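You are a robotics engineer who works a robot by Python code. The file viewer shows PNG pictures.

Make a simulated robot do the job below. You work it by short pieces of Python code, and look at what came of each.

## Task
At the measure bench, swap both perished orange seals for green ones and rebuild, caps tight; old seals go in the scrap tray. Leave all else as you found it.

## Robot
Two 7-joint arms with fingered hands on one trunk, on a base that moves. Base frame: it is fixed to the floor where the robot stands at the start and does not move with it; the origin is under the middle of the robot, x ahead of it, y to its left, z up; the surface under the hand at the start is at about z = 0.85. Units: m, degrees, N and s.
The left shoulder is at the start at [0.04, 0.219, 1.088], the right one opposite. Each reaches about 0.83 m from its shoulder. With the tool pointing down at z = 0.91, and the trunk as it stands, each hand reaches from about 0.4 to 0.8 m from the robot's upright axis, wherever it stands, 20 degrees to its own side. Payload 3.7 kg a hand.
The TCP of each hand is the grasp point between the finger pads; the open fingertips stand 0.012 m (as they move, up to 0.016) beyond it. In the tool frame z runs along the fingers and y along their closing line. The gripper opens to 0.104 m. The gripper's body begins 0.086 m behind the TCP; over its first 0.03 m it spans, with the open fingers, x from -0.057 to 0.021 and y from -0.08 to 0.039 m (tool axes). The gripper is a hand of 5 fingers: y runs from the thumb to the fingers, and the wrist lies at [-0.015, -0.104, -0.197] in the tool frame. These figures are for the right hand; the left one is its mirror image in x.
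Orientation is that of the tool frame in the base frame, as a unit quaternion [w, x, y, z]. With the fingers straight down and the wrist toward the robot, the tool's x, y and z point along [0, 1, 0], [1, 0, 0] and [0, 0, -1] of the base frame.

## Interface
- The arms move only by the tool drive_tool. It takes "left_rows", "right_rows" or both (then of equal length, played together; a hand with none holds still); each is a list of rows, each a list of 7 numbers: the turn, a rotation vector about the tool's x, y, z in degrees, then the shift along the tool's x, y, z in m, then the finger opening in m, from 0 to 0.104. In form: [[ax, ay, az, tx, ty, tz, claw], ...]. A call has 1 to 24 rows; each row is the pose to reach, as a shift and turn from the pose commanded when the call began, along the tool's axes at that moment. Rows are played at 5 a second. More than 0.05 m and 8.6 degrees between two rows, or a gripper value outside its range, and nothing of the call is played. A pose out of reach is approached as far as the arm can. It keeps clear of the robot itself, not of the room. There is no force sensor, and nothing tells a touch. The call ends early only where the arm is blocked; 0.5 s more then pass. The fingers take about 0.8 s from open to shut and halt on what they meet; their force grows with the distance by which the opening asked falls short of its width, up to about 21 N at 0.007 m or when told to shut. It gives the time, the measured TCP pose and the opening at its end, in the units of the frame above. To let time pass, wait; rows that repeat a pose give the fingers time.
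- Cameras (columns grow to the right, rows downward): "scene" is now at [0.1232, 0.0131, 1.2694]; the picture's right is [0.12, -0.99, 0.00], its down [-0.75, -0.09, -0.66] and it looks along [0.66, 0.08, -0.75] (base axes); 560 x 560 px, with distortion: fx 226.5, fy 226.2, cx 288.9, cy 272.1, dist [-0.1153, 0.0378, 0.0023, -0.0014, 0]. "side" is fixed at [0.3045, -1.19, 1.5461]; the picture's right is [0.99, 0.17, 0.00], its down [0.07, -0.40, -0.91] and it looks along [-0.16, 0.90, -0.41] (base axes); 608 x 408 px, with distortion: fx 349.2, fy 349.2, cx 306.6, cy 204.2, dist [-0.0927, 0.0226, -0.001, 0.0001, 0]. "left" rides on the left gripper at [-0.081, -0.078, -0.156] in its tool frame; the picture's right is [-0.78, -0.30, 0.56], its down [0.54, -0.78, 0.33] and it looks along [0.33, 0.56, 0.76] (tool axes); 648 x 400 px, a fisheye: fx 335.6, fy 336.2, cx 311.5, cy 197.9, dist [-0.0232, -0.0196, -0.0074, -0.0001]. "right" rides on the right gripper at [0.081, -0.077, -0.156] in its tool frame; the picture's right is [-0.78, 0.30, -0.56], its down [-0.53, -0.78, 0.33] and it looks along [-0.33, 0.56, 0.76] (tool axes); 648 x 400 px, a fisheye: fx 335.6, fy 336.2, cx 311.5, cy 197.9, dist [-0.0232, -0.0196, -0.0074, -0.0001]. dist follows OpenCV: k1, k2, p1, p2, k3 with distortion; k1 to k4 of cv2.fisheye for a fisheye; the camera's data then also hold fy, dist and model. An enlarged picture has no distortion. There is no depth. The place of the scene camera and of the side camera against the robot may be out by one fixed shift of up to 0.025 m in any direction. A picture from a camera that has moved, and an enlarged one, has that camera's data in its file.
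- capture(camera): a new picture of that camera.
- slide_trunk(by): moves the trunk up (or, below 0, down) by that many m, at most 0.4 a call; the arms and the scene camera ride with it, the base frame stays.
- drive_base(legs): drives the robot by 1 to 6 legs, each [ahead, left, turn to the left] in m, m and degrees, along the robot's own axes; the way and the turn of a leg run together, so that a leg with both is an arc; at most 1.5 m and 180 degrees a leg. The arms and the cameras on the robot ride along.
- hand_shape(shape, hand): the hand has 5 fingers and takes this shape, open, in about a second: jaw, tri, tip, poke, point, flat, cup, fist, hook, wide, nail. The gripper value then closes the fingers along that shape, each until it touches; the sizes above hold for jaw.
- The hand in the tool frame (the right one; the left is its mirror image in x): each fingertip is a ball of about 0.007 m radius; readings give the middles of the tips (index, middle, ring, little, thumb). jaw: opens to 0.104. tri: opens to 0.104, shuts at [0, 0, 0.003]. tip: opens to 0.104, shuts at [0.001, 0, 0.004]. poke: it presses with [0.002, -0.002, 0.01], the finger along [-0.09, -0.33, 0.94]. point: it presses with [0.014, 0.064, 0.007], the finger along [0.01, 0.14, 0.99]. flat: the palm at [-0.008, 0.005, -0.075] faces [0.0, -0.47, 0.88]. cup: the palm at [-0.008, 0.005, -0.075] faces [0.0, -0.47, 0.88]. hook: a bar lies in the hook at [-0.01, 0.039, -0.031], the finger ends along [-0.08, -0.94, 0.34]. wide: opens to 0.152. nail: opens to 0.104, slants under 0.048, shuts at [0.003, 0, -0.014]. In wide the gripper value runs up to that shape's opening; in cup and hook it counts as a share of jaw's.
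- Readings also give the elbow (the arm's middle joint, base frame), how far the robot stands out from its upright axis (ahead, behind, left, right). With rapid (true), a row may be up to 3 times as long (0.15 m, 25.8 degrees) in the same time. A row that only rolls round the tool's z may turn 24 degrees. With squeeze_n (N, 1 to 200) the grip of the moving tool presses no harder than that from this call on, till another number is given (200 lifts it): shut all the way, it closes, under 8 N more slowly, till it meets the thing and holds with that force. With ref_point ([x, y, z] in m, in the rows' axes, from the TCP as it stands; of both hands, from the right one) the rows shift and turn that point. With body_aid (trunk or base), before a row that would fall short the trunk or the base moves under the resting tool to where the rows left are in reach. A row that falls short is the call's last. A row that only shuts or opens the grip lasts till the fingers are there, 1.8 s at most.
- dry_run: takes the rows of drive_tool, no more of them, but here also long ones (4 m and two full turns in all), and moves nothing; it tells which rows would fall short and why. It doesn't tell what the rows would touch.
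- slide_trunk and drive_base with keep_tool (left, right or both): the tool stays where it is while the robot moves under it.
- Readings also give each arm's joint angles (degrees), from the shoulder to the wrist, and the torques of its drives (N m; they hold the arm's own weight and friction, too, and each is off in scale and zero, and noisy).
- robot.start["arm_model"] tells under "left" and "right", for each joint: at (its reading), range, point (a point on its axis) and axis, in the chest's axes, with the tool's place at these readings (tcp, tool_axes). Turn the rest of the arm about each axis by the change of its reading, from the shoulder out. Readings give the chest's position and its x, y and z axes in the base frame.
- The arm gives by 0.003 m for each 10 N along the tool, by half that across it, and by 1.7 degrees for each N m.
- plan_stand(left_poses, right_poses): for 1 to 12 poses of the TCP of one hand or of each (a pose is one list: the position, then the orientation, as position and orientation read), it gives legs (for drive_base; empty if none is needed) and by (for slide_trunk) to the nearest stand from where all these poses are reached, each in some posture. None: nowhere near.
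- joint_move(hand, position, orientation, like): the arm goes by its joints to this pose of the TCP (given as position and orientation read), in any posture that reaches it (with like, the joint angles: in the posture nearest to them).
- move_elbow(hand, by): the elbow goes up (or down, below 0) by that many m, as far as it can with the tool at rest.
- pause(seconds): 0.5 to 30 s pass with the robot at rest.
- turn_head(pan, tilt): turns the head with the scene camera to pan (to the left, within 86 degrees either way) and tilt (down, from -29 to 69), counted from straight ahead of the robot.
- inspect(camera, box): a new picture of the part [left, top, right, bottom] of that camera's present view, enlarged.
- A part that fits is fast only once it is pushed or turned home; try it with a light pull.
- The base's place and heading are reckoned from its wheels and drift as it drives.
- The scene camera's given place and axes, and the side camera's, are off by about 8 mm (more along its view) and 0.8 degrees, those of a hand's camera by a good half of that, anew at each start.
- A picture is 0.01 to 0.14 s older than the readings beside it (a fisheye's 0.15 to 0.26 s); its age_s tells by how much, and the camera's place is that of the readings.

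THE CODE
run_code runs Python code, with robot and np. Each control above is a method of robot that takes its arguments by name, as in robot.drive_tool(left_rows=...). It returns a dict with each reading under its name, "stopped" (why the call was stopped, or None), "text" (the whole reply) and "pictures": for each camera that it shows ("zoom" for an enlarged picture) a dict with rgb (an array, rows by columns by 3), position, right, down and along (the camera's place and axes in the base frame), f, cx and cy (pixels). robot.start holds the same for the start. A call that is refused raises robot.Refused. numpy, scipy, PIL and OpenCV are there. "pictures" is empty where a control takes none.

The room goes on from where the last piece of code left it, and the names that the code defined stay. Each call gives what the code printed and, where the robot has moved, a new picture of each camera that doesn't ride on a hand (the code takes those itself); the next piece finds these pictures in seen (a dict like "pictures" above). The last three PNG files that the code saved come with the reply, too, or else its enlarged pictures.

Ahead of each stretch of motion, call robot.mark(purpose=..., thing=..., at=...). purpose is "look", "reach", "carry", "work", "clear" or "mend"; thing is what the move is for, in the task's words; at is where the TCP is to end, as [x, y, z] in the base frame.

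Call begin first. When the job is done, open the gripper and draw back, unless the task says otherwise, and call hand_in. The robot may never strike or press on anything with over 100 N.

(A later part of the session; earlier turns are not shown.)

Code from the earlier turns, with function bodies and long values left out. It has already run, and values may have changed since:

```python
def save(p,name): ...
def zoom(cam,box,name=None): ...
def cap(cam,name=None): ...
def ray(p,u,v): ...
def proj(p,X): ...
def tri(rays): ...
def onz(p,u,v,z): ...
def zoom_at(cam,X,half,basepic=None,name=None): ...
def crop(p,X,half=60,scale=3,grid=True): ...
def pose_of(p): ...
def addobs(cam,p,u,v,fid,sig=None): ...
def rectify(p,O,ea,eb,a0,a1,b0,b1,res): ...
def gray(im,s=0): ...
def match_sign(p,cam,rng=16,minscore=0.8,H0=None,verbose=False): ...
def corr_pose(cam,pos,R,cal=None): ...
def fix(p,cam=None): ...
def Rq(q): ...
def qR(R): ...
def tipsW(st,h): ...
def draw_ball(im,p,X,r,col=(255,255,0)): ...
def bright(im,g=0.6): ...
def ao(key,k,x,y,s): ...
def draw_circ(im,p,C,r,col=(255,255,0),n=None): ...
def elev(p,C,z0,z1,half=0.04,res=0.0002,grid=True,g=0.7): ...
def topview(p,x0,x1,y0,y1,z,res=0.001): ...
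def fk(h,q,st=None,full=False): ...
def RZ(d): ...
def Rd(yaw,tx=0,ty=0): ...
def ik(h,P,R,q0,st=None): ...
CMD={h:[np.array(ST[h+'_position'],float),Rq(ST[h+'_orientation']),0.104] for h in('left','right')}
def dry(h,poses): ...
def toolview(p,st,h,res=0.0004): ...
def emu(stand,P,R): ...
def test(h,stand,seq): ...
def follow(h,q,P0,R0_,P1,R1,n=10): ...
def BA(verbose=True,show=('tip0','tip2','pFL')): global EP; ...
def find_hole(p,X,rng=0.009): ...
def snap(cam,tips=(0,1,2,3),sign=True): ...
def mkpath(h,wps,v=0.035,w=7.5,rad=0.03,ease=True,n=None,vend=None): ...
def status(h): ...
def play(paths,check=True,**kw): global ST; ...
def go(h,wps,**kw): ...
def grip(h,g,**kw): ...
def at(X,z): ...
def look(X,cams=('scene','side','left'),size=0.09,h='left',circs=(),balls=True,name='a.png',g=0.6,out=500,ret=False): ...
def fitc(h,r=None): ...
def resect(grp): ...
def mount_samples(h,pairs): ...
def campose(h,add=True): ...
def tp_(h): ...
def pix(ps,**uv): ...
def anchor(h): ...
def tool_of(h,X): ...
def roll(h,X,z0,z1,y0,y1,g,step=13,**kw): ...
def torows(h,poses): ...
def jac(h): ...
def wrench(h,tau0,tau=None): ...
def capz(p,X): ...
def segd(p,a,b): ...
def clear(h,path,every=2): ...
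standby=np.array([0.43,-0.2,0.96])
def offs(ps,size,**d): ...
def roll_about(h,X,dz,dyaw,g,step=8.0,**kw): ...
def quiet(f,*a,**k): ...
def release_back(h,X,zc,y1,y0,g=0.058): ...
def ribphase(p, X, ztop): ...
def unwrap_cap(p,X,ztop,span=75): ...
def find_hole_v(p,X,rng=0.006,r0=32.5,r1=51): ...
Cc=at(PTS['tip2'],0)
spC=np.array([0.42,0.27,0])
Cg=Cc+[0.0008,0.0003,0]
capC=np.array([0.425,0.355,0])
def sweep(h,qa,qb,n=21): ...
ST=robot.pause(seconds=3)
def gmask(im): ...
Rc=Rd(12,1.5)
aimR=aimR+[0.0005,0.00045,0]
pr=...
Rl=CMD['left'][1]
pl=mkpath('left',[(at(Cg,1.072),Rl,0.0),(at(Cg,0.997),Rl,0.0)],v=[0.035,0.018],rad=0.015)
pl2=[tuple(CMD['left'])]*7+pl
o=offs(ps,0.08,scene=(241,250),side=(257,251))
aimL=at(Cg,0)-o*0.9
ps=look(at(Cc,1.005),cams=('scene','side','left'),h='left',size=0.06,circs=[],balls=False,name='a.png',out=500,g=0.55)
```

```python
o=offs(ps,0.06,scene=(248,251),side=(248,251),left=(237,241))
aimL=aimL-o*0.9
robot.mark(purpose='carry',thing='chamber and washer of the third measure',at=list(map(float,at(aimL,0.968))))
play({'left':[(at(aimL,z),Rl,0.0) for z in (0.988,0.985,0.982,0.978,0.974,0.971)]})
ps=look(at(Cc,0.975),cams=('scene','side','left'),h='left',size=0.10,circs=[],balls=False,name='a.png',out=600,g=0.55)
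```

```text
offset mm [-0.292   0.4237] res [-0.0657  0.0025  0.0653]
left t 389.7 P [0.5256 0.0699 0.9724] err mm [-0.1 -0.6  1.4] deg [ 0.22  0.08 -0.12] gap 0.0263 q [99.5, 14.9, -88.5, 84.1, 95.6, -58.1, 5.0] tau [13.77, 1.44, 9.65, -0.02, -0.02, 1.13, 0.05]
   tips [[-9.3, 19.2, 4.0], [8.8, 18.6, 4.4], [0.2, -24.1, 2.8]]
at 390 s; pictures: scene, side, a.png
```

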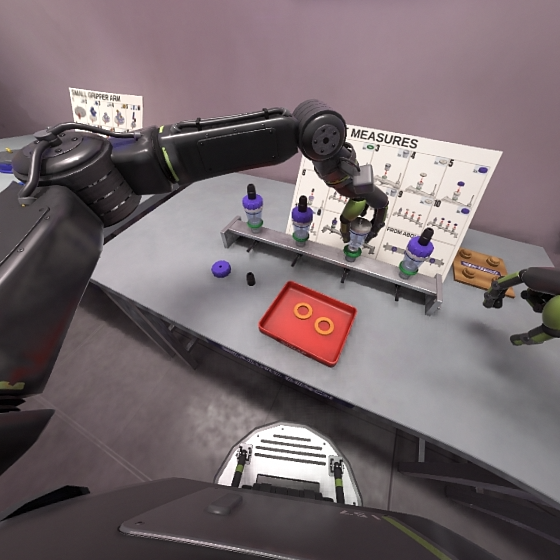

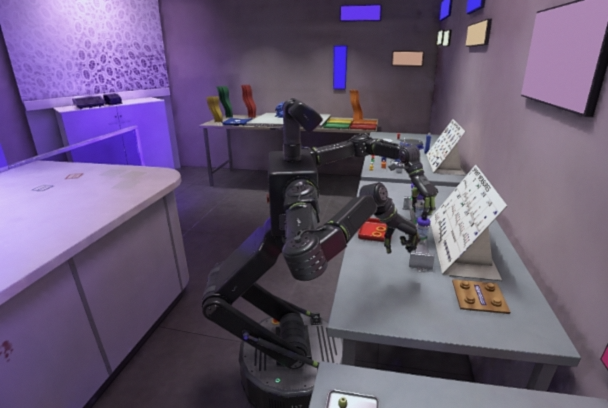

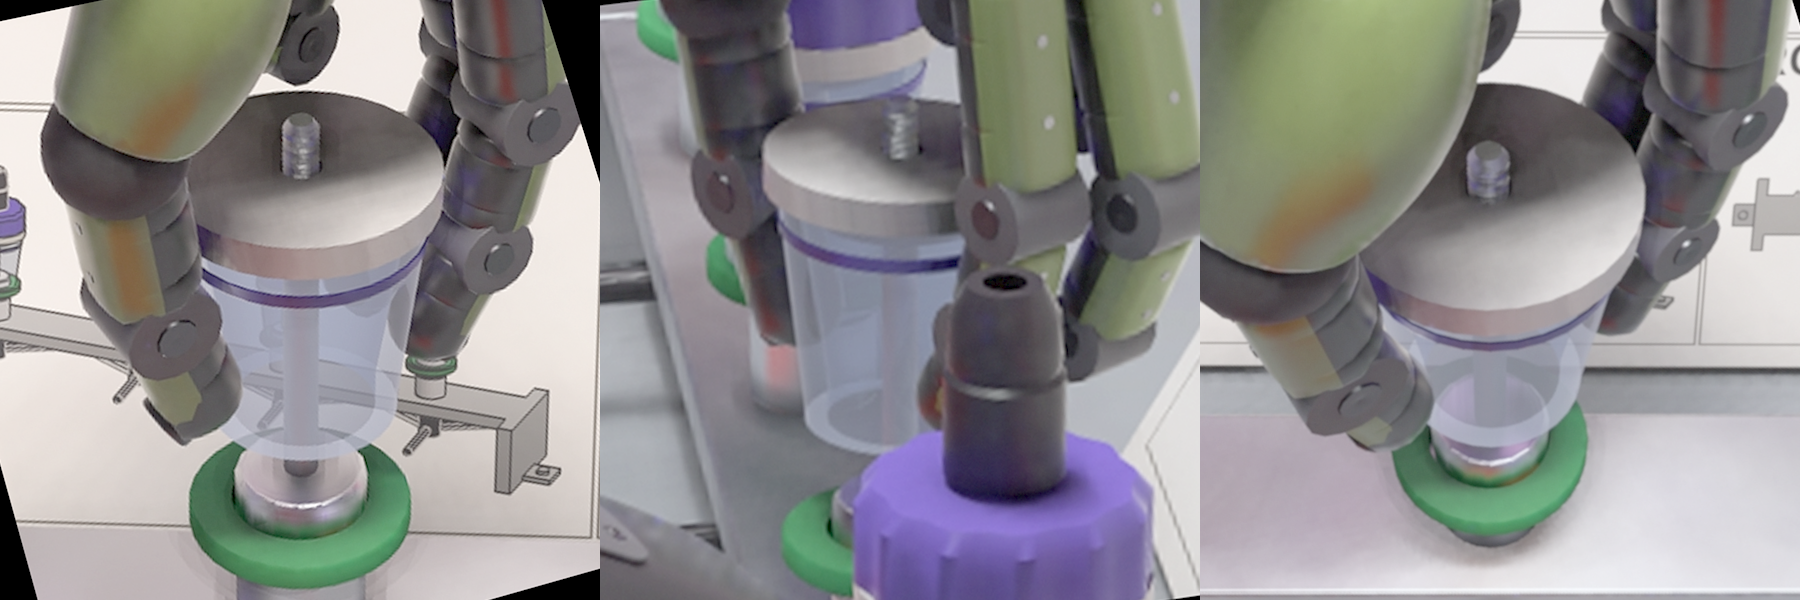

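```python
tau_free=ST['left_joint torques']
aimL=aimL+[0.0007,0.0006,0]
robot.mark(purpose='carry',thing='chamber and washer of the third measure',at=list(map(float,at(aimL,0.9505))))
play({'left':[(at(aimL,z),Rl,0.0) for z in (0.968,0.963,0.959,0.956,0.953,0.951,0.9502)]})
wrench('left',tau_free)
ps=look(at(Cc,0.965),cams=('scene','side','left'),h='left',size=0.10,circs=[(at(Cc,0.9815),0.0232),(at(Cc,0.933),0.015)],balls=False,name='a.png',out=600,g=0.55)
```

```text
left t 391.4 P [0.5258 0.0704 0.9496] err mm [-0.6 -0.7 -0.6] deg [ 0.11  0.04 -0.12] gap 0.0263 q [98.4, 15.2, -90.2, 84.9, 94.6, -55.9, 5.4] tau [13.43, 1.29, 9.35, -0.08, -0.04, 1.14, 0.11]
   tips [[-9.3, 19.2, 4.0], [8.8, 18.6, 4.4], [0.2, -24.1, 2.8]]
   hand exerts F [ 0.4 -0.4 -0.9] M [0.   0.02 0.07]
at 391 s; pictures: scene, side, a.png
```

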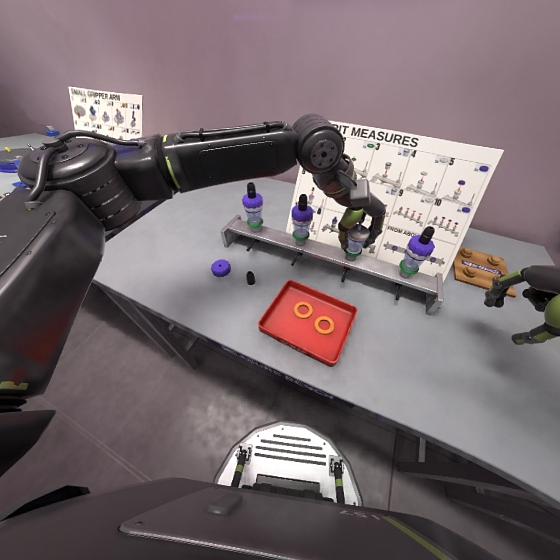

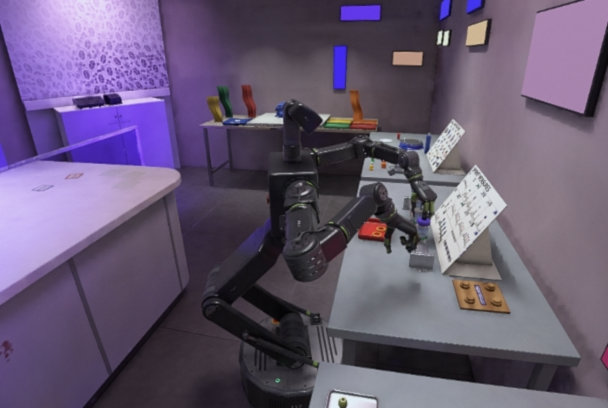

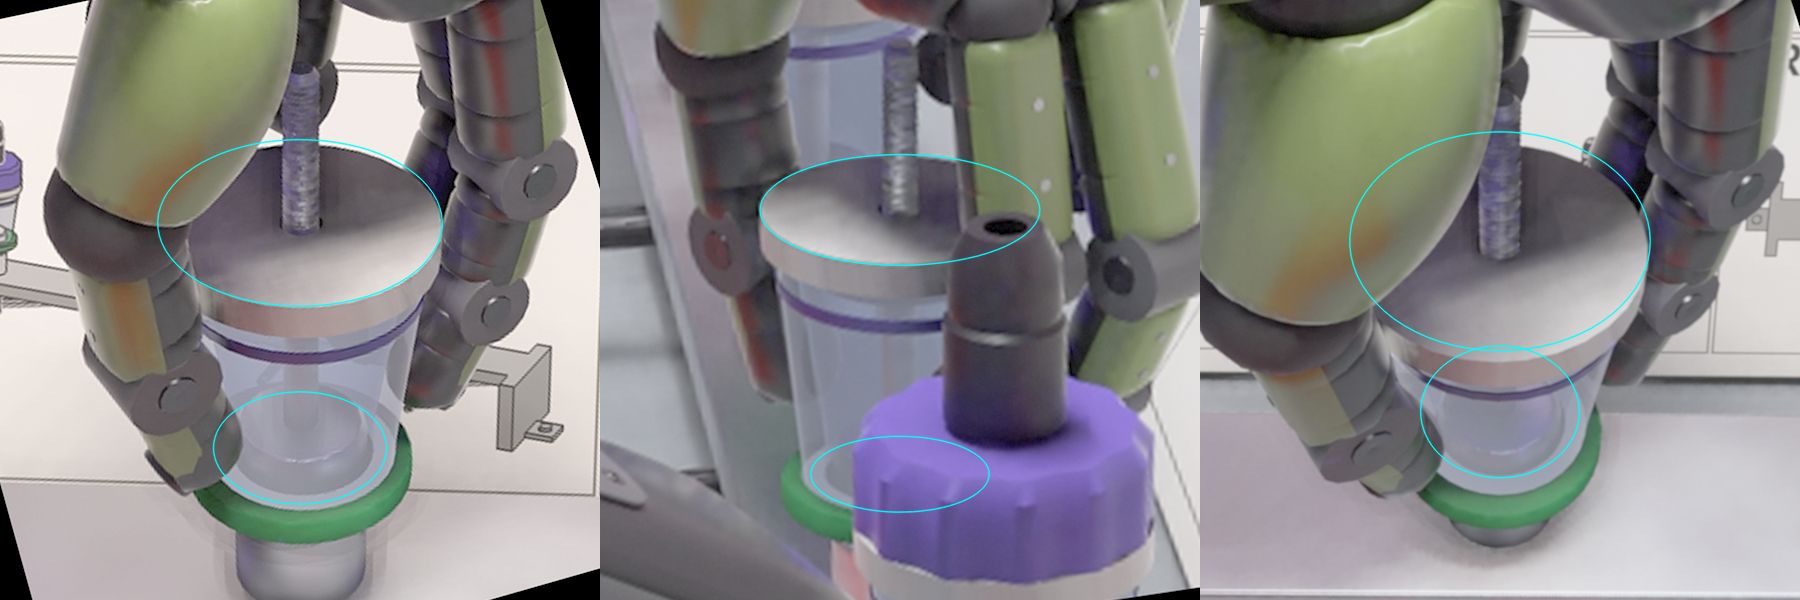

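```python
print(capC,spC)
ps=look(at(capC,0.857),cams=('scene','side'),size=0.08,circs=[(at(capC,0.865),0.0225),(at(capC,0.849),0.0225)],balls=False,name='a.png')
ps2=look(at(spC,0.865),cams=('scene','side'),size=0.06,circs=[(at(spC,0.849),0.0092),(at(spC,0.8814),0.005)],balls=False,name='b.png')
```

```text
[0.425 0.355 0.   ] [0.42 0.27 0.  ]
at 391 s; pictures: a.png, b.png
```

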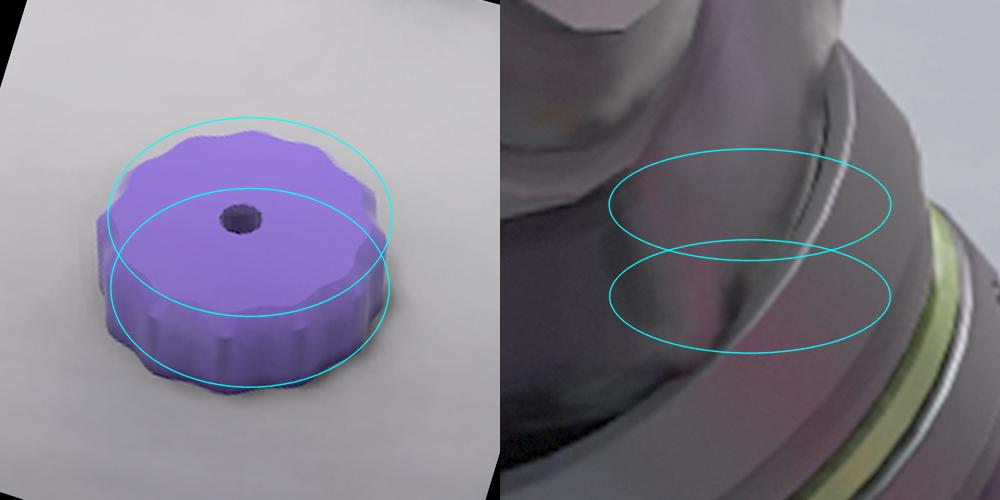

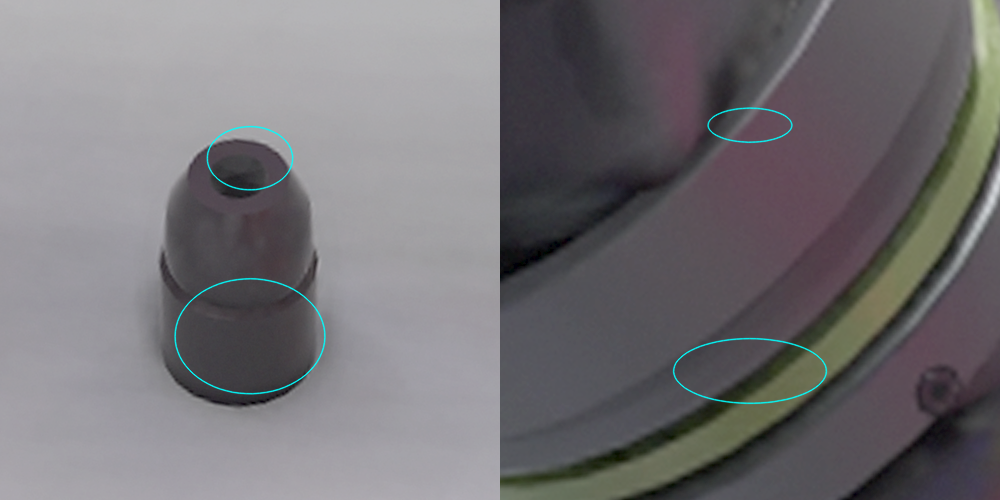

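```python
cp=onz(ps['scene'],241,219,0.865); sp=onz(ps2['scene'],239,349,0.849); print(cp,sp)
Rk=Rd(-10)
tgt=at(cp,0.8635)+[0.0005,0,0]
robot.mark(purpose='clear',thing='chamber of the third measure',at=list(map(float,at(aimL,1.06))))
P,R,_=CMD['left']
path=mkpath('left',[(at(aimL,1.062),Rl,0.064),(np.array([0.45,0.20,1.075]),Rd(-35),0.064),(at(tgt,0.98)+[0,-0.015,0],Rd(-14),0.064),(at(tgt,0.91),Rk,0.064),(tgt,Rk,0.064)],v=[0.028,0.042,0.042,0.035,0.02],rad=0.022)
clear('left',path); print(len(path))
for p_ in path: print(p_[0].round(3),end=' ')
```

```text
[0.4232 0.3551 0.865 ] [0.4175 0.2697 0.849 ]
left {'upper': (0.223, 0, 'tip0'), 'fore': (0.092, 0, 'tip1'), 'wrist': (0.053, 0, 'tip1'), 'palm': (0.051, 0, 'tip1'), 'cam': (0.163, 0, 'tip1')} [ 93.  64. -99. 117.  67. -52.  36.]
18
[0.526 0.071 0.964] [0.526 0.071 0.991] [0.526 0.071 1.018] [0.526 0.071 1.045] [0.519 0.084 1.063] [0.498 0.118 1.067] [0.478 0.153 1.07 ] [0.457 0.188 1.073] [0.446 0.222 1.06 ] [0.44  0.255 1.038] [0.433 0.288 1.015] [0.427 0.321 0.993] [0.424 0.343 0.966] [0.424 0.35  0.933] [0.424 0.354 0.904] [0.424 0.355 0.885] [0.424 0.355 0.87 ] [0.424 0.355 0.864]
at 391 s; pictures: none, as the robot has not moved
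```

```python
Rk=Rd(-20)
play({'left':[(P,R,0.064)]},check=False)
path=mkpath('left',[(at(aimL,1.062),Rl,0.064),(np.array([0.45,0.20,1.075]),Rd(-38),0.064),(at(tgt,0.98)+[-0.005,-0.015,0],Rd(-23),0.064),(at(tgt,0.91),Rk,0.064),(tgt,Rk,0.064)],v=[0.028,0.042,0.042,0.035,0.02],rad=0.022)
robot.mark(purpose='reach',thing='cap of the third measure',at=list(map(float,tgt)))
play({'left':path})
ps=look(at(cp,0.86),cams=('scene','left'),size=0.10,circs=[(at(cp,0.865),0.0225)],balls=True,name='a.png')
ps2=look(at(Cc,0.965),cams=('scene','side'),size=0.10,circs=[(at(Cc,0.9815),0.0232)],balls=False,name='b.png')
```

```text
left t 392.9 P [0.5259 0.0705 0.9496] err mm [-0.5 -0.6 -0.6] deg [ 0.11  0.04 -0.12] gap 0.0656 q [98.4, 15.2, -90.2, 84.9, 94.6, -55.9, 5.4] tau [14.06, 0.4, 9.18, -0.57, 0.03, 0.99, 0.04]
   tips [[-9.1, 39.0, 3.3], [8.9, 39.6, 3.5], [0.4, -40.1, 3.5]]
left t 397.6 P [0.4226 0.3533 0.8638] err mm [-1.1 -1.8  0.3] deg [-0.13  0.19 -0.2 ] gap 0.0656 q [92.5, 64.4, -97.9, 114.4, 77.3, -48.9, 19.1] tau [8.97, -0.44, 8.87, 0.08, -0.15, 0.96, 0.05]
   tips [[-9.1, 39.0, 3.3], [8.9, 39.6, 3.5], [0.4, -40.1, 3.5]]
at 398 s; pictures: scene, side, a.png, b.png
```

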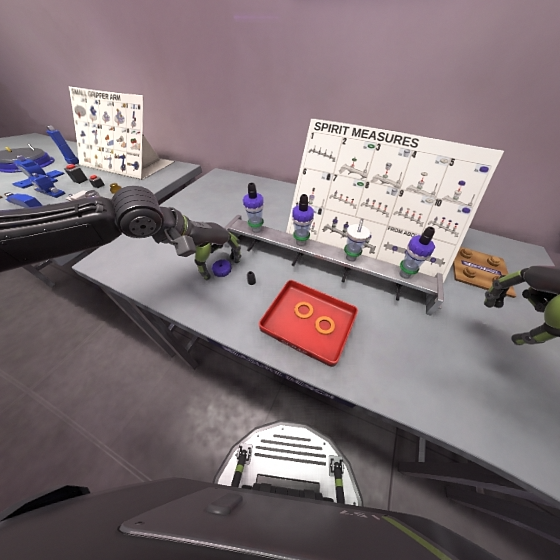

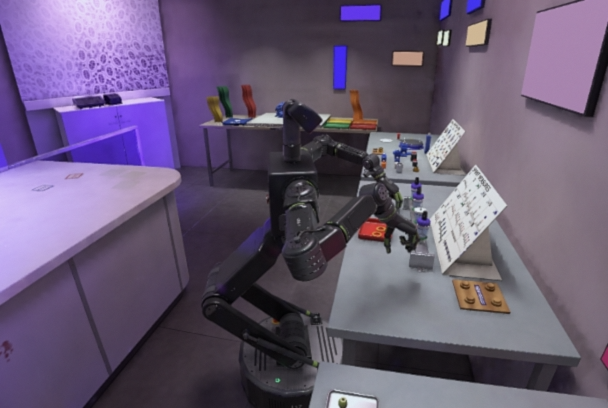

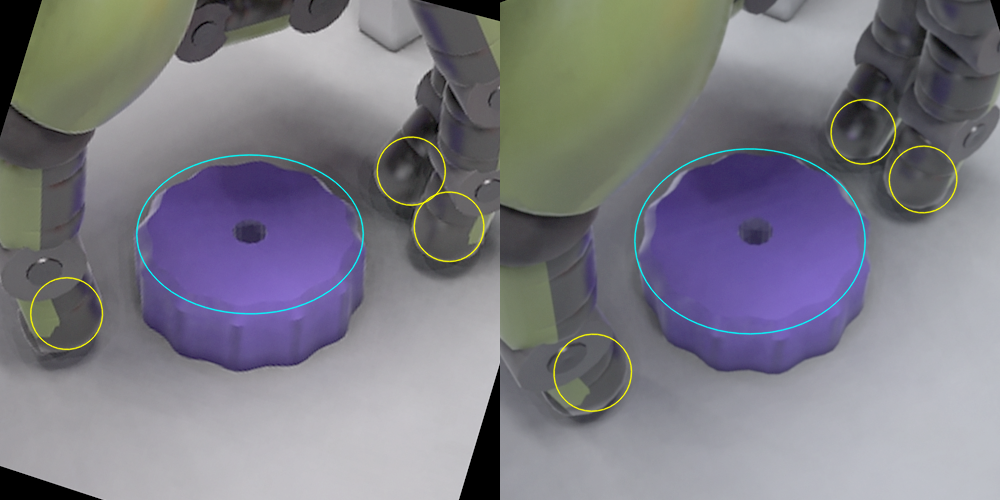

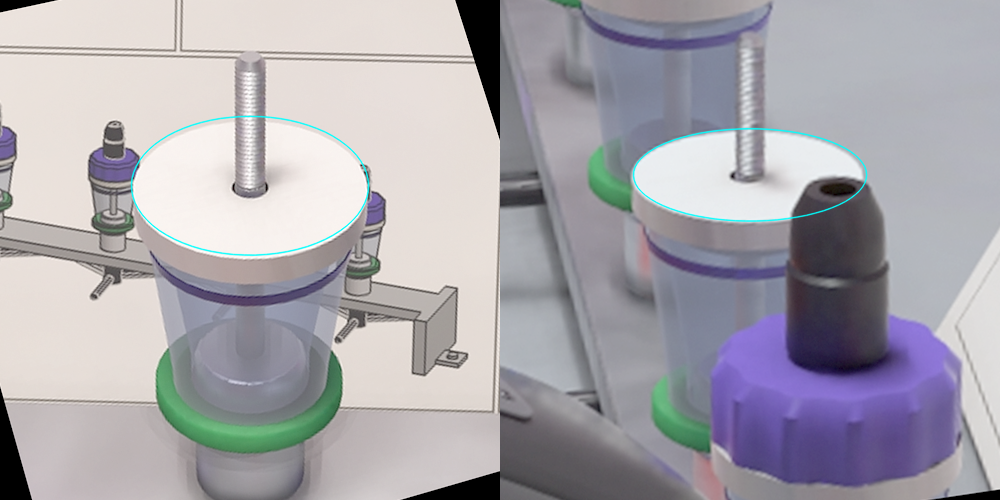

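```python
grip('left',0.0,squeeze_n=14)
fitc('left')
P,R,_=CMD['left']
Y0=78
wps=[(at(P,0.92),Rd(-17),0.0),(np.array([0.42,0.28,1.045]),Rd(15),0.0),(np.array([0.46,0.12,1.075]),Rd(55),0.0),(at(Cg,1.062),Rd(74),0.0),(at(Cg,1.032),Rd(Y0),0.0)]
path=mkpath('left',wps,v=[0.025,0.04,0.04,0.03,0.015],rad=0.025)
print(len(path)); clear('left',path)
print(robot.dry_run(left_rows=torows('left',path[:24]))['text'])
for p_ in path: print(p_[0].round(3),end=' ')
```

```text
left t 399.1 P [0.4226 0.3535 0.8638] err mm [-1.1 -1.6  0.3] deg [-0.07  0.09 -0.2 ] gap 0.0383 q [92.5, 64.4, -97.9, 114.4, 77.3, -48.9, 19.2] tau [9.63, -0.54, 9.04, 0.65, -0.14, 1.02, 0.03]
   tips [[-8.9, 24.2, 3.8], [8.8, 24.3, 4.0], [-0.3, -29.2, 2.8]]
   grip centre tool mm [ 0.1 -1.7] radius 20.5 world [0.421  0.3542 0.8603]
19
left {'upper': (0.241, 18, 'tip1'), 'fore': (0.148, 18, 'tip3'), 'wrist': (0.106, 18, 'tip3'), 'palm': (0.056, 4, 'tip0'), 'cam': (0.144, 18, 'sign')} [ 116.  -21. -103.   47.   92. -113.  122.]
every row is in reach
left fingertips at the last pose, as now bent (base frame): [[0.54, 0.093, 1.028], [0.522, 0.097, 1.028], [0.5, 0.07, 1.089], [0.489, 0.071, 1.095], [0.52, 0.043, 1.029]]
[0.424 0.355 0.875] [0.424 0.355 0.899] [0.424 0.351 0.922] [0.423 0.337 0.951] [0.422 0.32  0.978] [0.421 0.303 1.006] [0.421 0.286 1.033] [0.424 0.263 1.048] [0.431 0.235 1.053] [0.438 0.207 1.059] [0.445 0.178 1.064] [0.453 0.15  1.069] [0.463 0.124 1.073] [0.482 0.105 1.071] [0.504 0.088 1.066] [0.524 0.074 1.059] [0.527 0.072 1.048] [0.527 0.072 1.037] [0.527 0.072 1.032]
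at 399 s; pictures: scene, side
```

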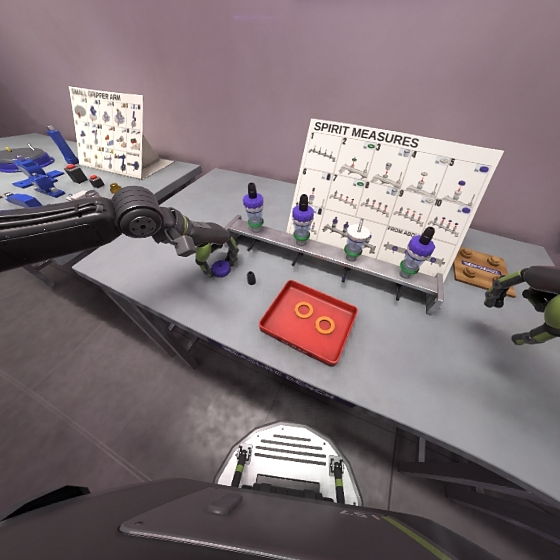

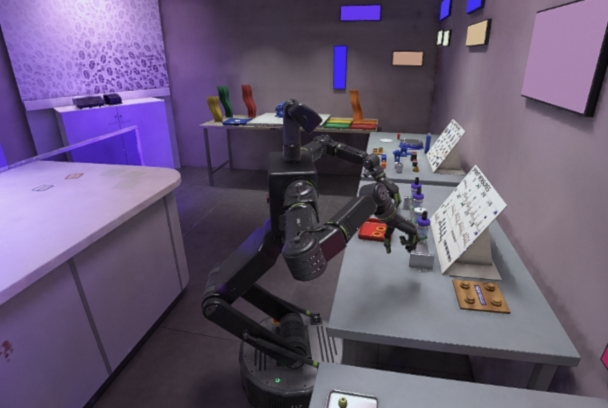

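```python
aimK=at(Cg,0)+[0.0002,0.0012,0]
wps=[(at(P,0.92),Rd(-17),0.0),(np.array([0.42,0.28,1.045]),Rd(15),0.0),(np.array([0.46,0.12,1.075]),Rd(55),0.0),(at(aimK,1.062),Rd(74),0.0),(at(aimK,1.030),Rd(Y0),0.0)]
robot.mark(purpose='carry',thing='cap of the third measure',at=list(map(float,at(aimK,1.030))))
go('left',wps,v=[0.025,0.04,0.04,0.03,0.014],rad=0.025)
ps=look(at(Cc,1.018),cams=('scene','side','left'),size=0.07,circs=[(at(Cc,1.0315),0.0225),(at(Cc,1.0315),0.0033)],balls=False,name='a.png',out=500)
```

```text
left t 404.3 P [0.5259 0.0734 1.0291] err mm [-0.9  0.  -0.9] deg [0.   0.   0.18] gap 0.036 q [115.8, -19.6, -101.7, 49.5, 91.3, -113.3, 123.0] tau [13.02, 6.13, 4.73, -2.58, -0.4, -0.57, 0.08]
   tips [[-8.9, 24.2, 3.8], [9.0, 22.9, 4.3], [-0.3, -29.2, 2.8]]
at 404 s; pictures: scene, side, a.png
```

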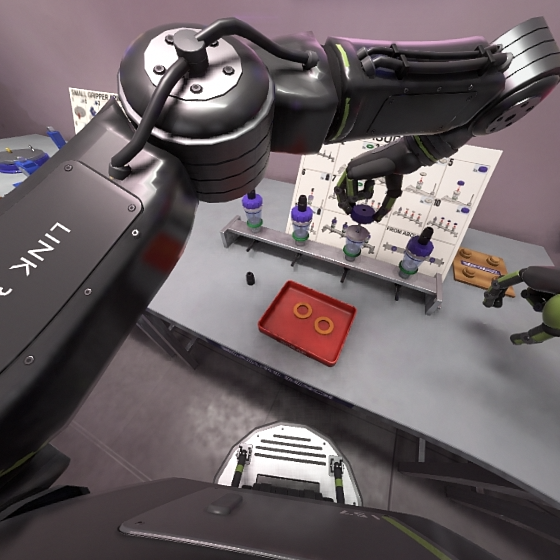

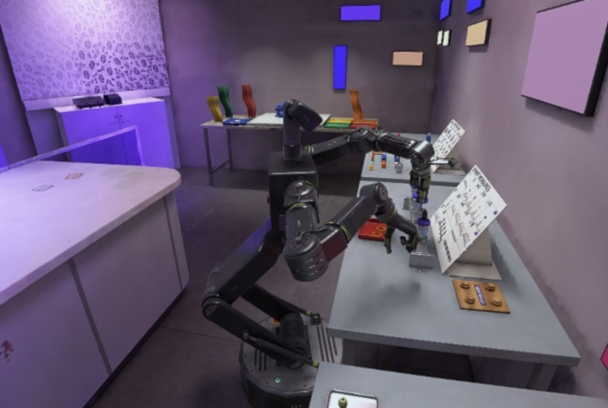

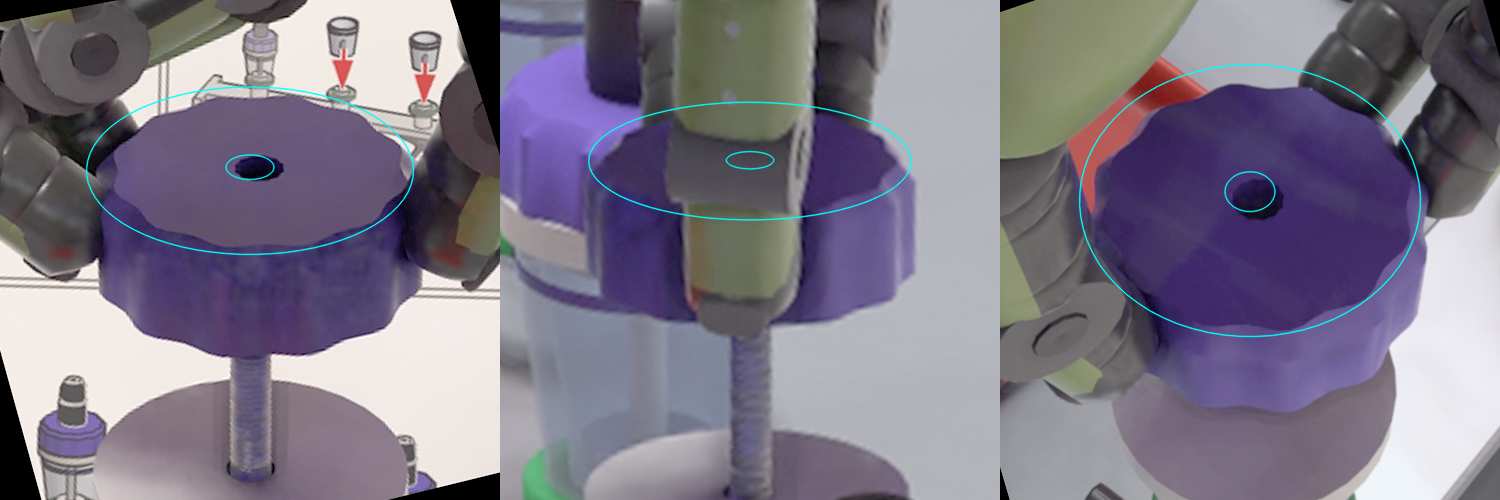

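```python
o=offs(ps,0.07,scene=(260,251),side=(251.5,251))
aimK=aimK-o
tau_free=ST['left_joint torques']
robot.mark(purpose='carry',thing='cap of the third measure',at=list(map(float,at(aimK,1.0262))))
play({'left':[(at(aimK,z),Rd(Y0),0.0) for z in (1.0285,1.0262)]})
ps=look(at(Cc,1.018),cams=('scene','side'),size=0.06,circs=[(at(Cc,1.0277),0.0033)],balls=False,name='a.png',out=500)
```

```text
offset mm [-0.1389 -1.2615] res [-0. -0.]
left t 405.1 P [0.5256 0.0734 1.0257] err mm [-1.3 -1.2 -0.5] deg [0.   0.   0.18] gap 0.0354 q [115.4, -19.3, -101.8, 50.0, 91.1, -113.0, 123.3] tau [12.41, 5.24, 3.96, -3.32, -0.5, -0.47, -0.06]
   tips [[-8.9, 24.2, 3.8], [9.8, 23.9, 4.7], [-0.3, -29.2, 2.8]]
at 405 s; pictures: scene, side, a.png
```

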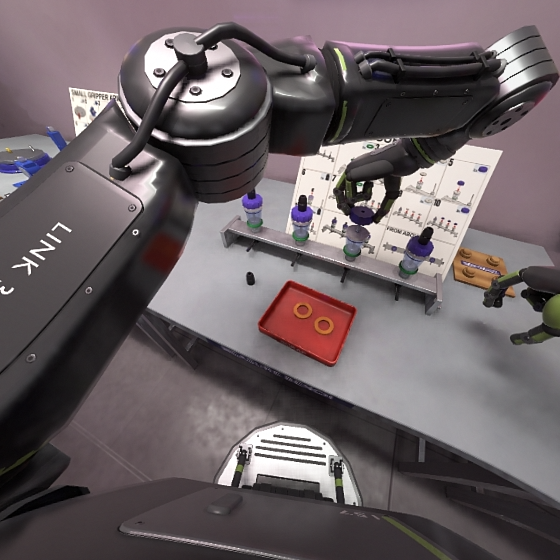

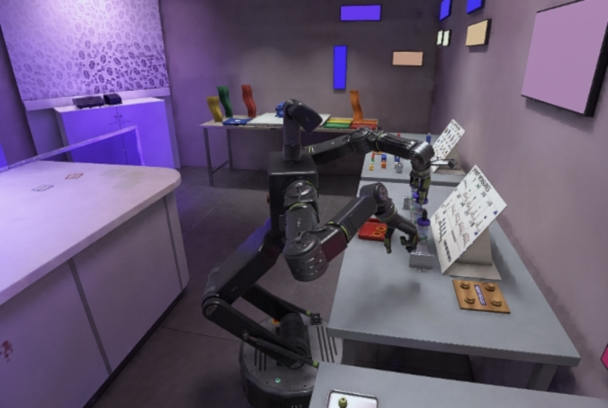

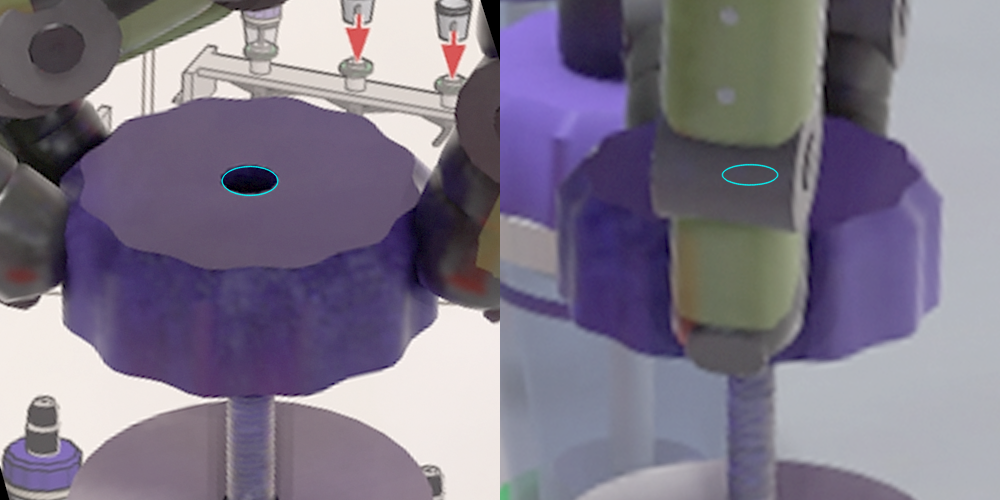

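```python
robot.mark(purpose='carry',thing='cap of the third measure',at=list(map(float,at(aimK,0.998))))
tau_free=ST['left_joint torques']
play({'left':[(at(aimK,z),Rd(Y0),0.0) for z in (1.0245,1.022,1.019)]})
w=wrench('left',tau_free)
ps=look(at(Cc,1.005),cams=('scene','side'),size=0.07,circs=[(at(Cc,1.0205),0.0033)],balls=False,name='b.png',out=500)
```

```text
left t 405.9 P [0.5266 0.0736 1.0192] err mm [-0.3 -1.   0.2] deg [0.   0.   0.18] gap 0.0354 q [114.6, -19.2, -102.0, 50.5, 90.7, -112.6, 123.9] tau [12.67, 6.07, 4.71, -2.51, -0.5, -0.56, 0.08]
   tips [[-8.9, 24.2, 3.8], [9.8, 23.9, 4.7], [1.7, -28.4, 3.1]]
   hand exerts F [-1.7 -0.3  0.6] M [-0.   -0.29  0.03]
at 406 s; pictures: scene, side, b.png
```

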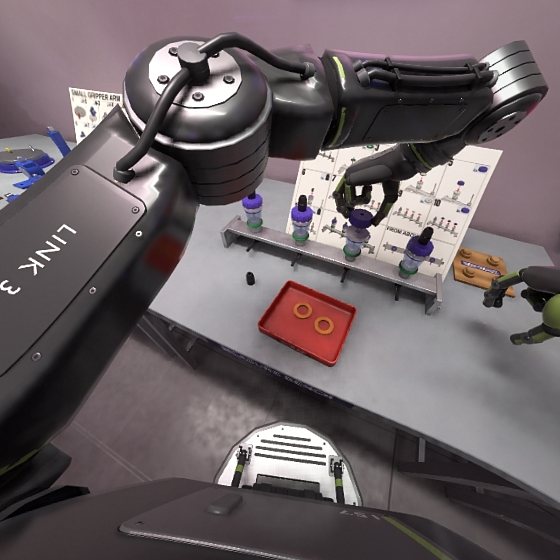

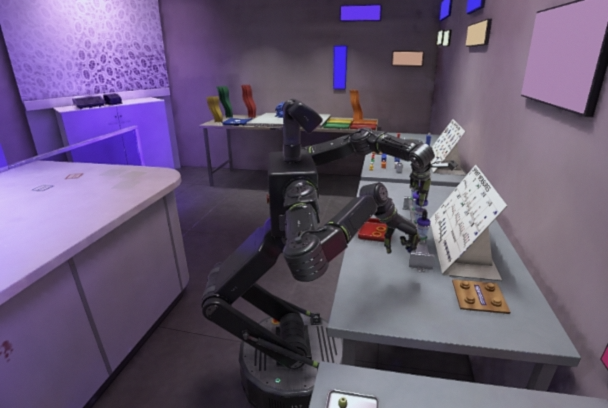

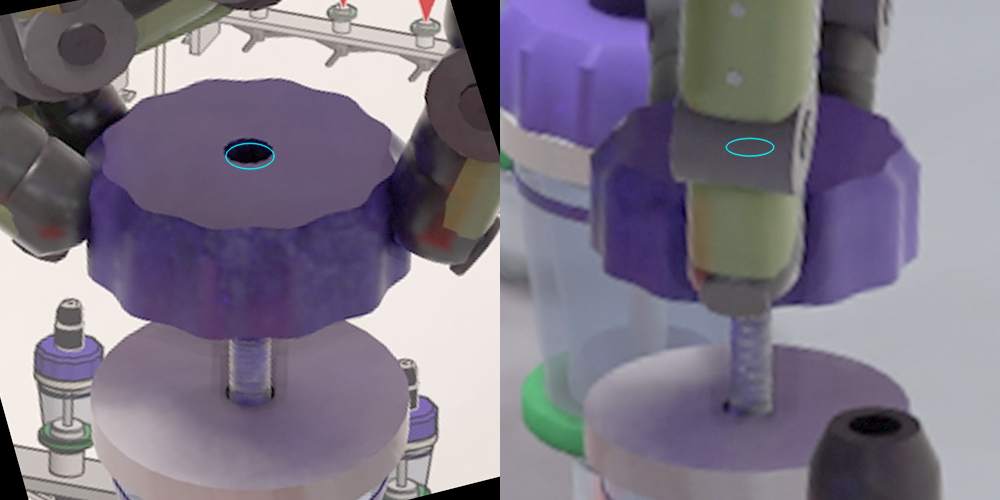

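```python
aimK=aimK+[-0.0004,0,0]
play({'left':[(at(aimK,z),Rd(Y0),0.0) for z in (1.016,1.011,1.006,1.002,0.9995,0.998)]})
w=wrench('left',tau_free)
ps=look(at(Cc,0.995),cams=('scene','side'),size=0.07,circs=[(at(Cc,0.9995),0.0033)],balls=False,name='b.png',out=500)
print(capz(ps['scene'],Cc))
```

```text
left t 407.3 P [0.5258 0.0735 0.9984] err mm [-0.7 -1.1  0.4] deg [-0.01 -0.11  0.18] gap 0.0351 q [112.5, -18.6, -102.5, 53.0, 89.9, -111.4, 126.4] tau [13.11, 5.96, 4.13, -3.05, -0.43, -0.76, 0.01]
   tips [[-9.1, 22.6, 3.9], [9.8, 23.9, 4.7], [1.7, -28.4, 3.1]]
   hand exerts F [-1.7  0.4  1.3] M [-0.08 -0.12  0.05]
1.0117
at 407 s; pictures: scene, side, b.png
```

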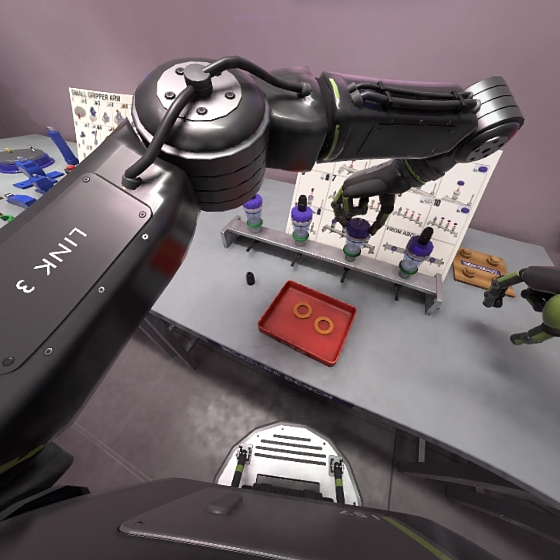

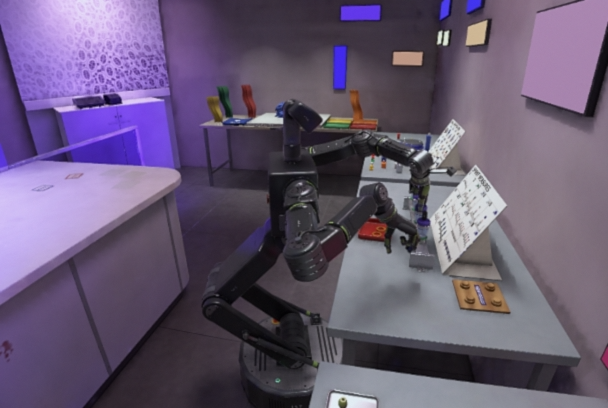

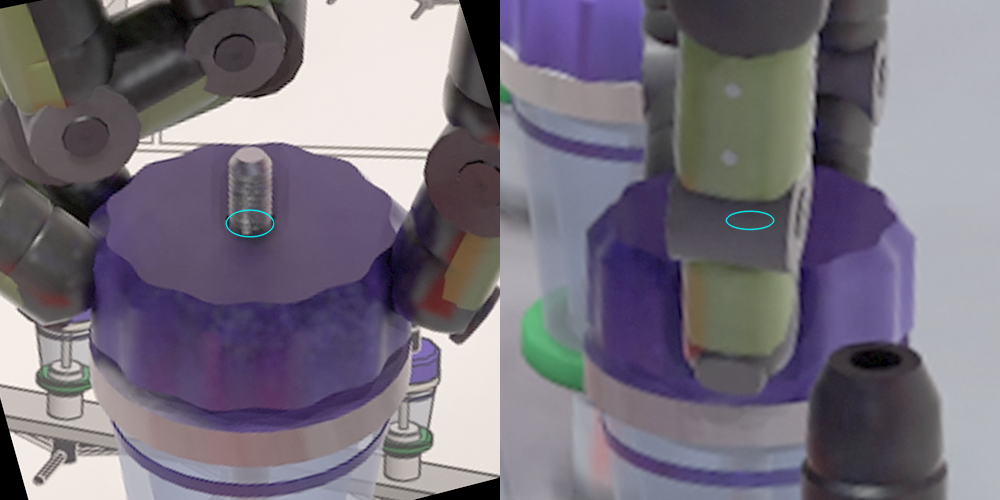

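```python
robot.mark(purpose='work',thing='cap of the third measure',at=list(map(float,at(Cg,0.9962))))
play({'left':[(at(aimK,0.9972),Rd(Y0),0.0)]},check=False)
roll_about('left',Cg,-0.0008,-192,0.0,step=13)
ps=look(at(Cc,0.995),cams=('scene','side'),size=0.07,circs=[],balls=False,name='b.png',out=500)
print(capz(ps['scene'],Cc)); fitc('left')
```

```text
left t 407.8 P [0.5256 0.0737 0.9982] err mm [-0.9 -0.9  1. ] deg [-0.01 -0.11  0.18] gap 0.0351 q [112.5, -18.4, -102.5, 53.2, 89.9, -111.4, 126.6] tau [11.49, 6.33, 3.87, -2.16, -0.26, -0.88, -0.08]
   tips [[-9.1, 22.6, 3.9], [9.7, 23.0, 3.6], [-0.4, -28.5, 2.9]]
left t 411.5 P [0.5258 0.07   0.9976] err mm [-0.3  0.3  1.2] deg [-0.18  0.27 -0.01] gap 0.0354 q [97.1, -6.6, -76.2, 35.4, 121.3, -98.8, -79.7] tau [14.93, -0.04, 5.07, 1.54, 0.83, 0.15, 0.06]
   tips [[-8.8, 23.8, 3.7], [8.4, 23.3, 2.9], [-0.4, -28.5, 2.9]]
1.0112
   grip centre tool mm [-0.9 -1.8] radius 19.7 world [0.5256 0.072  0.9944]
at 411 s; pictures: scene, side, b.png
```

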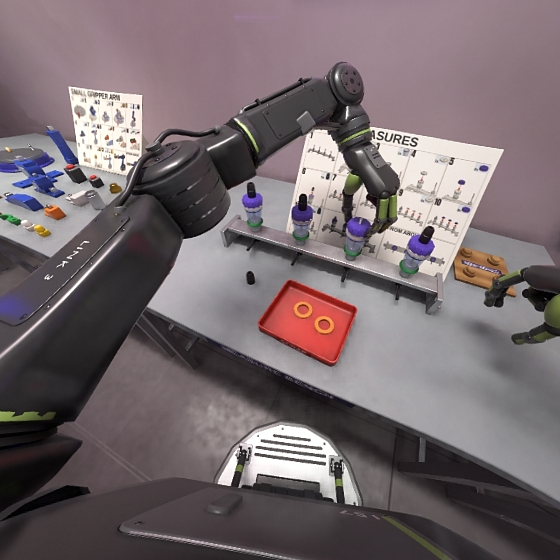

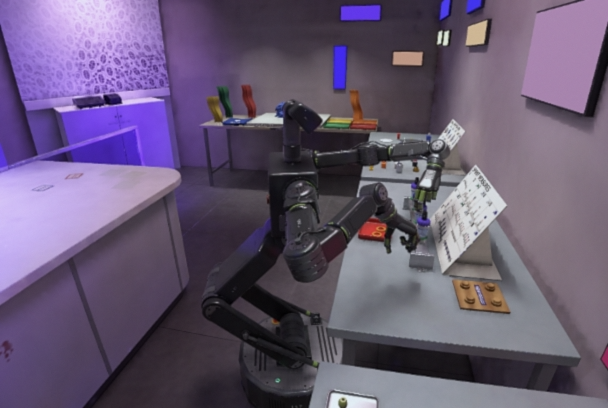

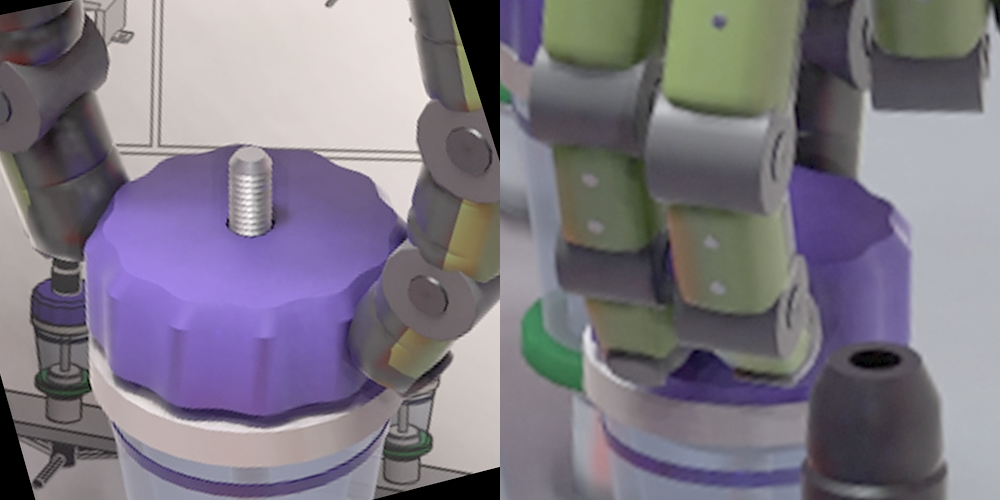

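```python
yaw=-114
for k in range(4):
    zc=0.9972-0.0004*k
    robot.mark(purpose='work',thing='cap of the third measure',at=list(map(float,at(Cg,zc))))
    quiet(release_back,'left',Cg,zc,yaw,79)
    quiet(grip,'left',0.0,squeeze_n=14)
    ok=roll('left',Cg,zc,zc-0.00055,79,-116,0.0,step=14); yaw=-116
    ps=look(at(Cc,0.995),cams=('scene','side'),size=0.07,circs=[],balls=False,name='b.png',out=500)
    cz=capz(ps['scene'],Cc); print(k,'capz',cz,ok)
    if not ok or cz<1.0087 or abs(ST['left_fingertips'][4][0])>0.005: break
```

```text
left t 421.1 P [0.5251 0.0713 0.996 ] err mm [-1.5 -0.9 -0.6] deg [-0.14 -0.09 -0.13] gap 0.0359 q [97.3, -6.9, -77.8, 34.6, 122.5, -99.4, -82.5] tau [16.14, 2.54, 6.57, 0.97, 0.74, 0.4, -0.05]
   tips [[-9.4, 24.9, 3.2], [9.4, 25.0, 3.8], [-0.5, -28.1, 3.5]]
0 capz 1.0105 True
left t 430.8 P [0.5254 0.0709 0.996 ] err mm [-1.2 -1.3 -0.2] deg [ 0.22 -0.05 -0.13] gap 0.0356 q [97.5, -7.5, -78.0, 33.5, 122.5, -99.9, -82.8] tau [14.97, 3.54, 5.26, 0.52, 0.35, 0.36, -0.12]
   tips [[-8.7, 24.2, 4.1], [7.6, 24.5, 3.6], [-1.1, -27.8, 3.3]]
1 capz 1.0103 True
left t 440.3 P [0.5261 0.071  0.996 ] err mm [-0.5 -1.2  0.2] deg [ 0.09 -0.14 -0.02] gap 0.0359 q [97.5, -7.0, -78.4, 34.4, 123.0, -99.3, -82.5] tau [16.01, 2.17, 4.67, 0.7, 0.28, -0.54, 0.04]
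   tips [[-9.4, 25.5, 4.1], [9.3, 25.7, 3.7], [0.9, -27.4, 3.2]]
2 capz 1.0093 True
left t 449.7 P [0.525  0.072  0.9951] err mm [-1.6 -0.2 -0.3] deg [-0.17  0.27 -0.46] gap 0.0368 q [97.3, -7.6, -77.4, 33.3, 122.2, -100.3, -82.9] tau [15.57, 0.68, 4.91, 0.55, 0.48, 0.69, -0.11]
   tips [[-9.6, 23.9, 4.1], [8.8, 24.5, 4.4], [-0.1, -27.0, 3.1]]
3 capz 1.0092 True
at 450 s; pictures: scene, side, b.png
```

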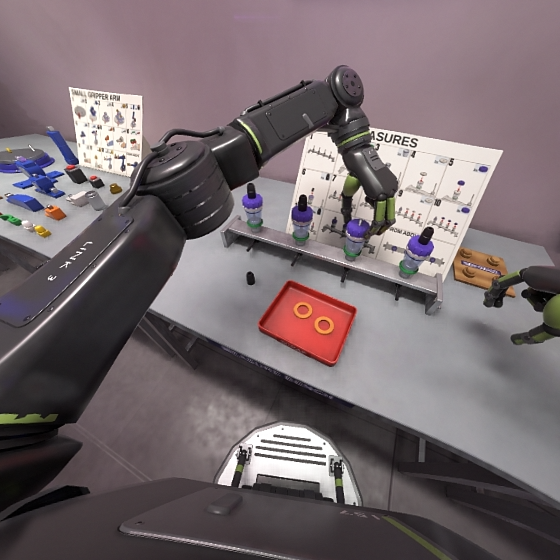

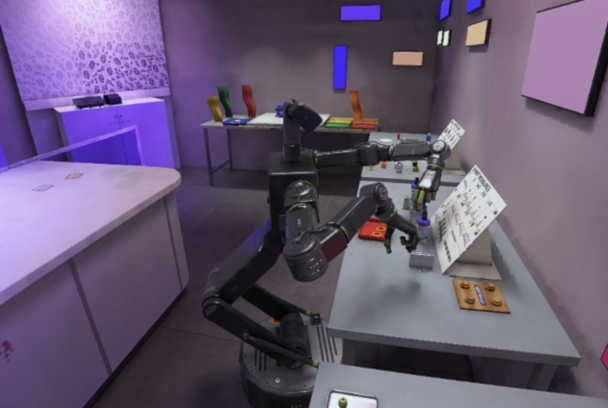

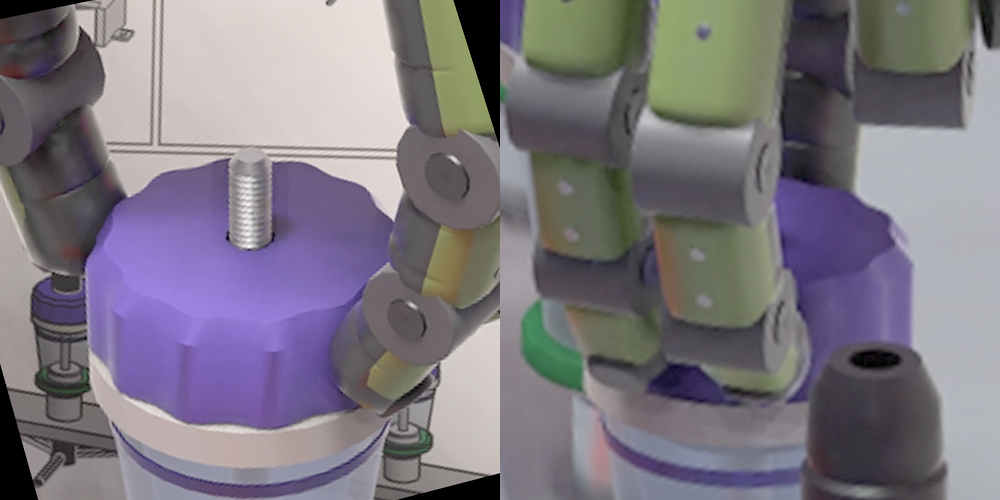

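```python
zc=0.9957
robot.mark(purpose='work',thing='cap of the third measure',at=list(map(float,at(Cg,zc))))
quiet(release_back,'left',Cg,zc,yaw,79)
grip('left',0.0,squeeze_n=200)
ok=roll('left',Cg,zc,zc-0.0004,79,-75,0.0,step=13); yaw=-75
ps=look(at(Cc,0.99),cams=('scene','side'),size=0.07,circs=[],balls=False,name='b.png',out=500)
print(capz(ps['scene'],Cc))
```

```text
left t 455.7 P [0.5258 0.0717 0.9954] err mm [-0.8 -0.5 -0.3] deg [ 0.21 -0.25 -0.14] gap 0.0362 q [111.2, -19.1, -100.8, 52.3, 87.6, -112.8, 127.1] tau [13.36, 4.56, 5.29, -1.99, -0.25, -0.33, 0.01]
   tips [[-8.5, 26.5, 4.2], [8.4, 25.7, 5.1], [0.4, -27.3, 3.3]]
left t 458.8 P [0.5265 0.0729 0.9942] err mm [-0.1  0.7 -1.1] deg [0.   0.   0.06] gap 0.0352 q [94.7, 10.2, -76.8, 69.9, 108.0, -72.4, -30.6] tau [13.98, -0.46, 8.27, 2.81, 1.03, -0.07, 0.05]
   tips [[-9.1, 25.7, 3.9], [8.9, 24.7, 4.0], [-1.7, -27.7, 2.6]]
1.0082
at 459 s; pictures: scene, side, b.png
```

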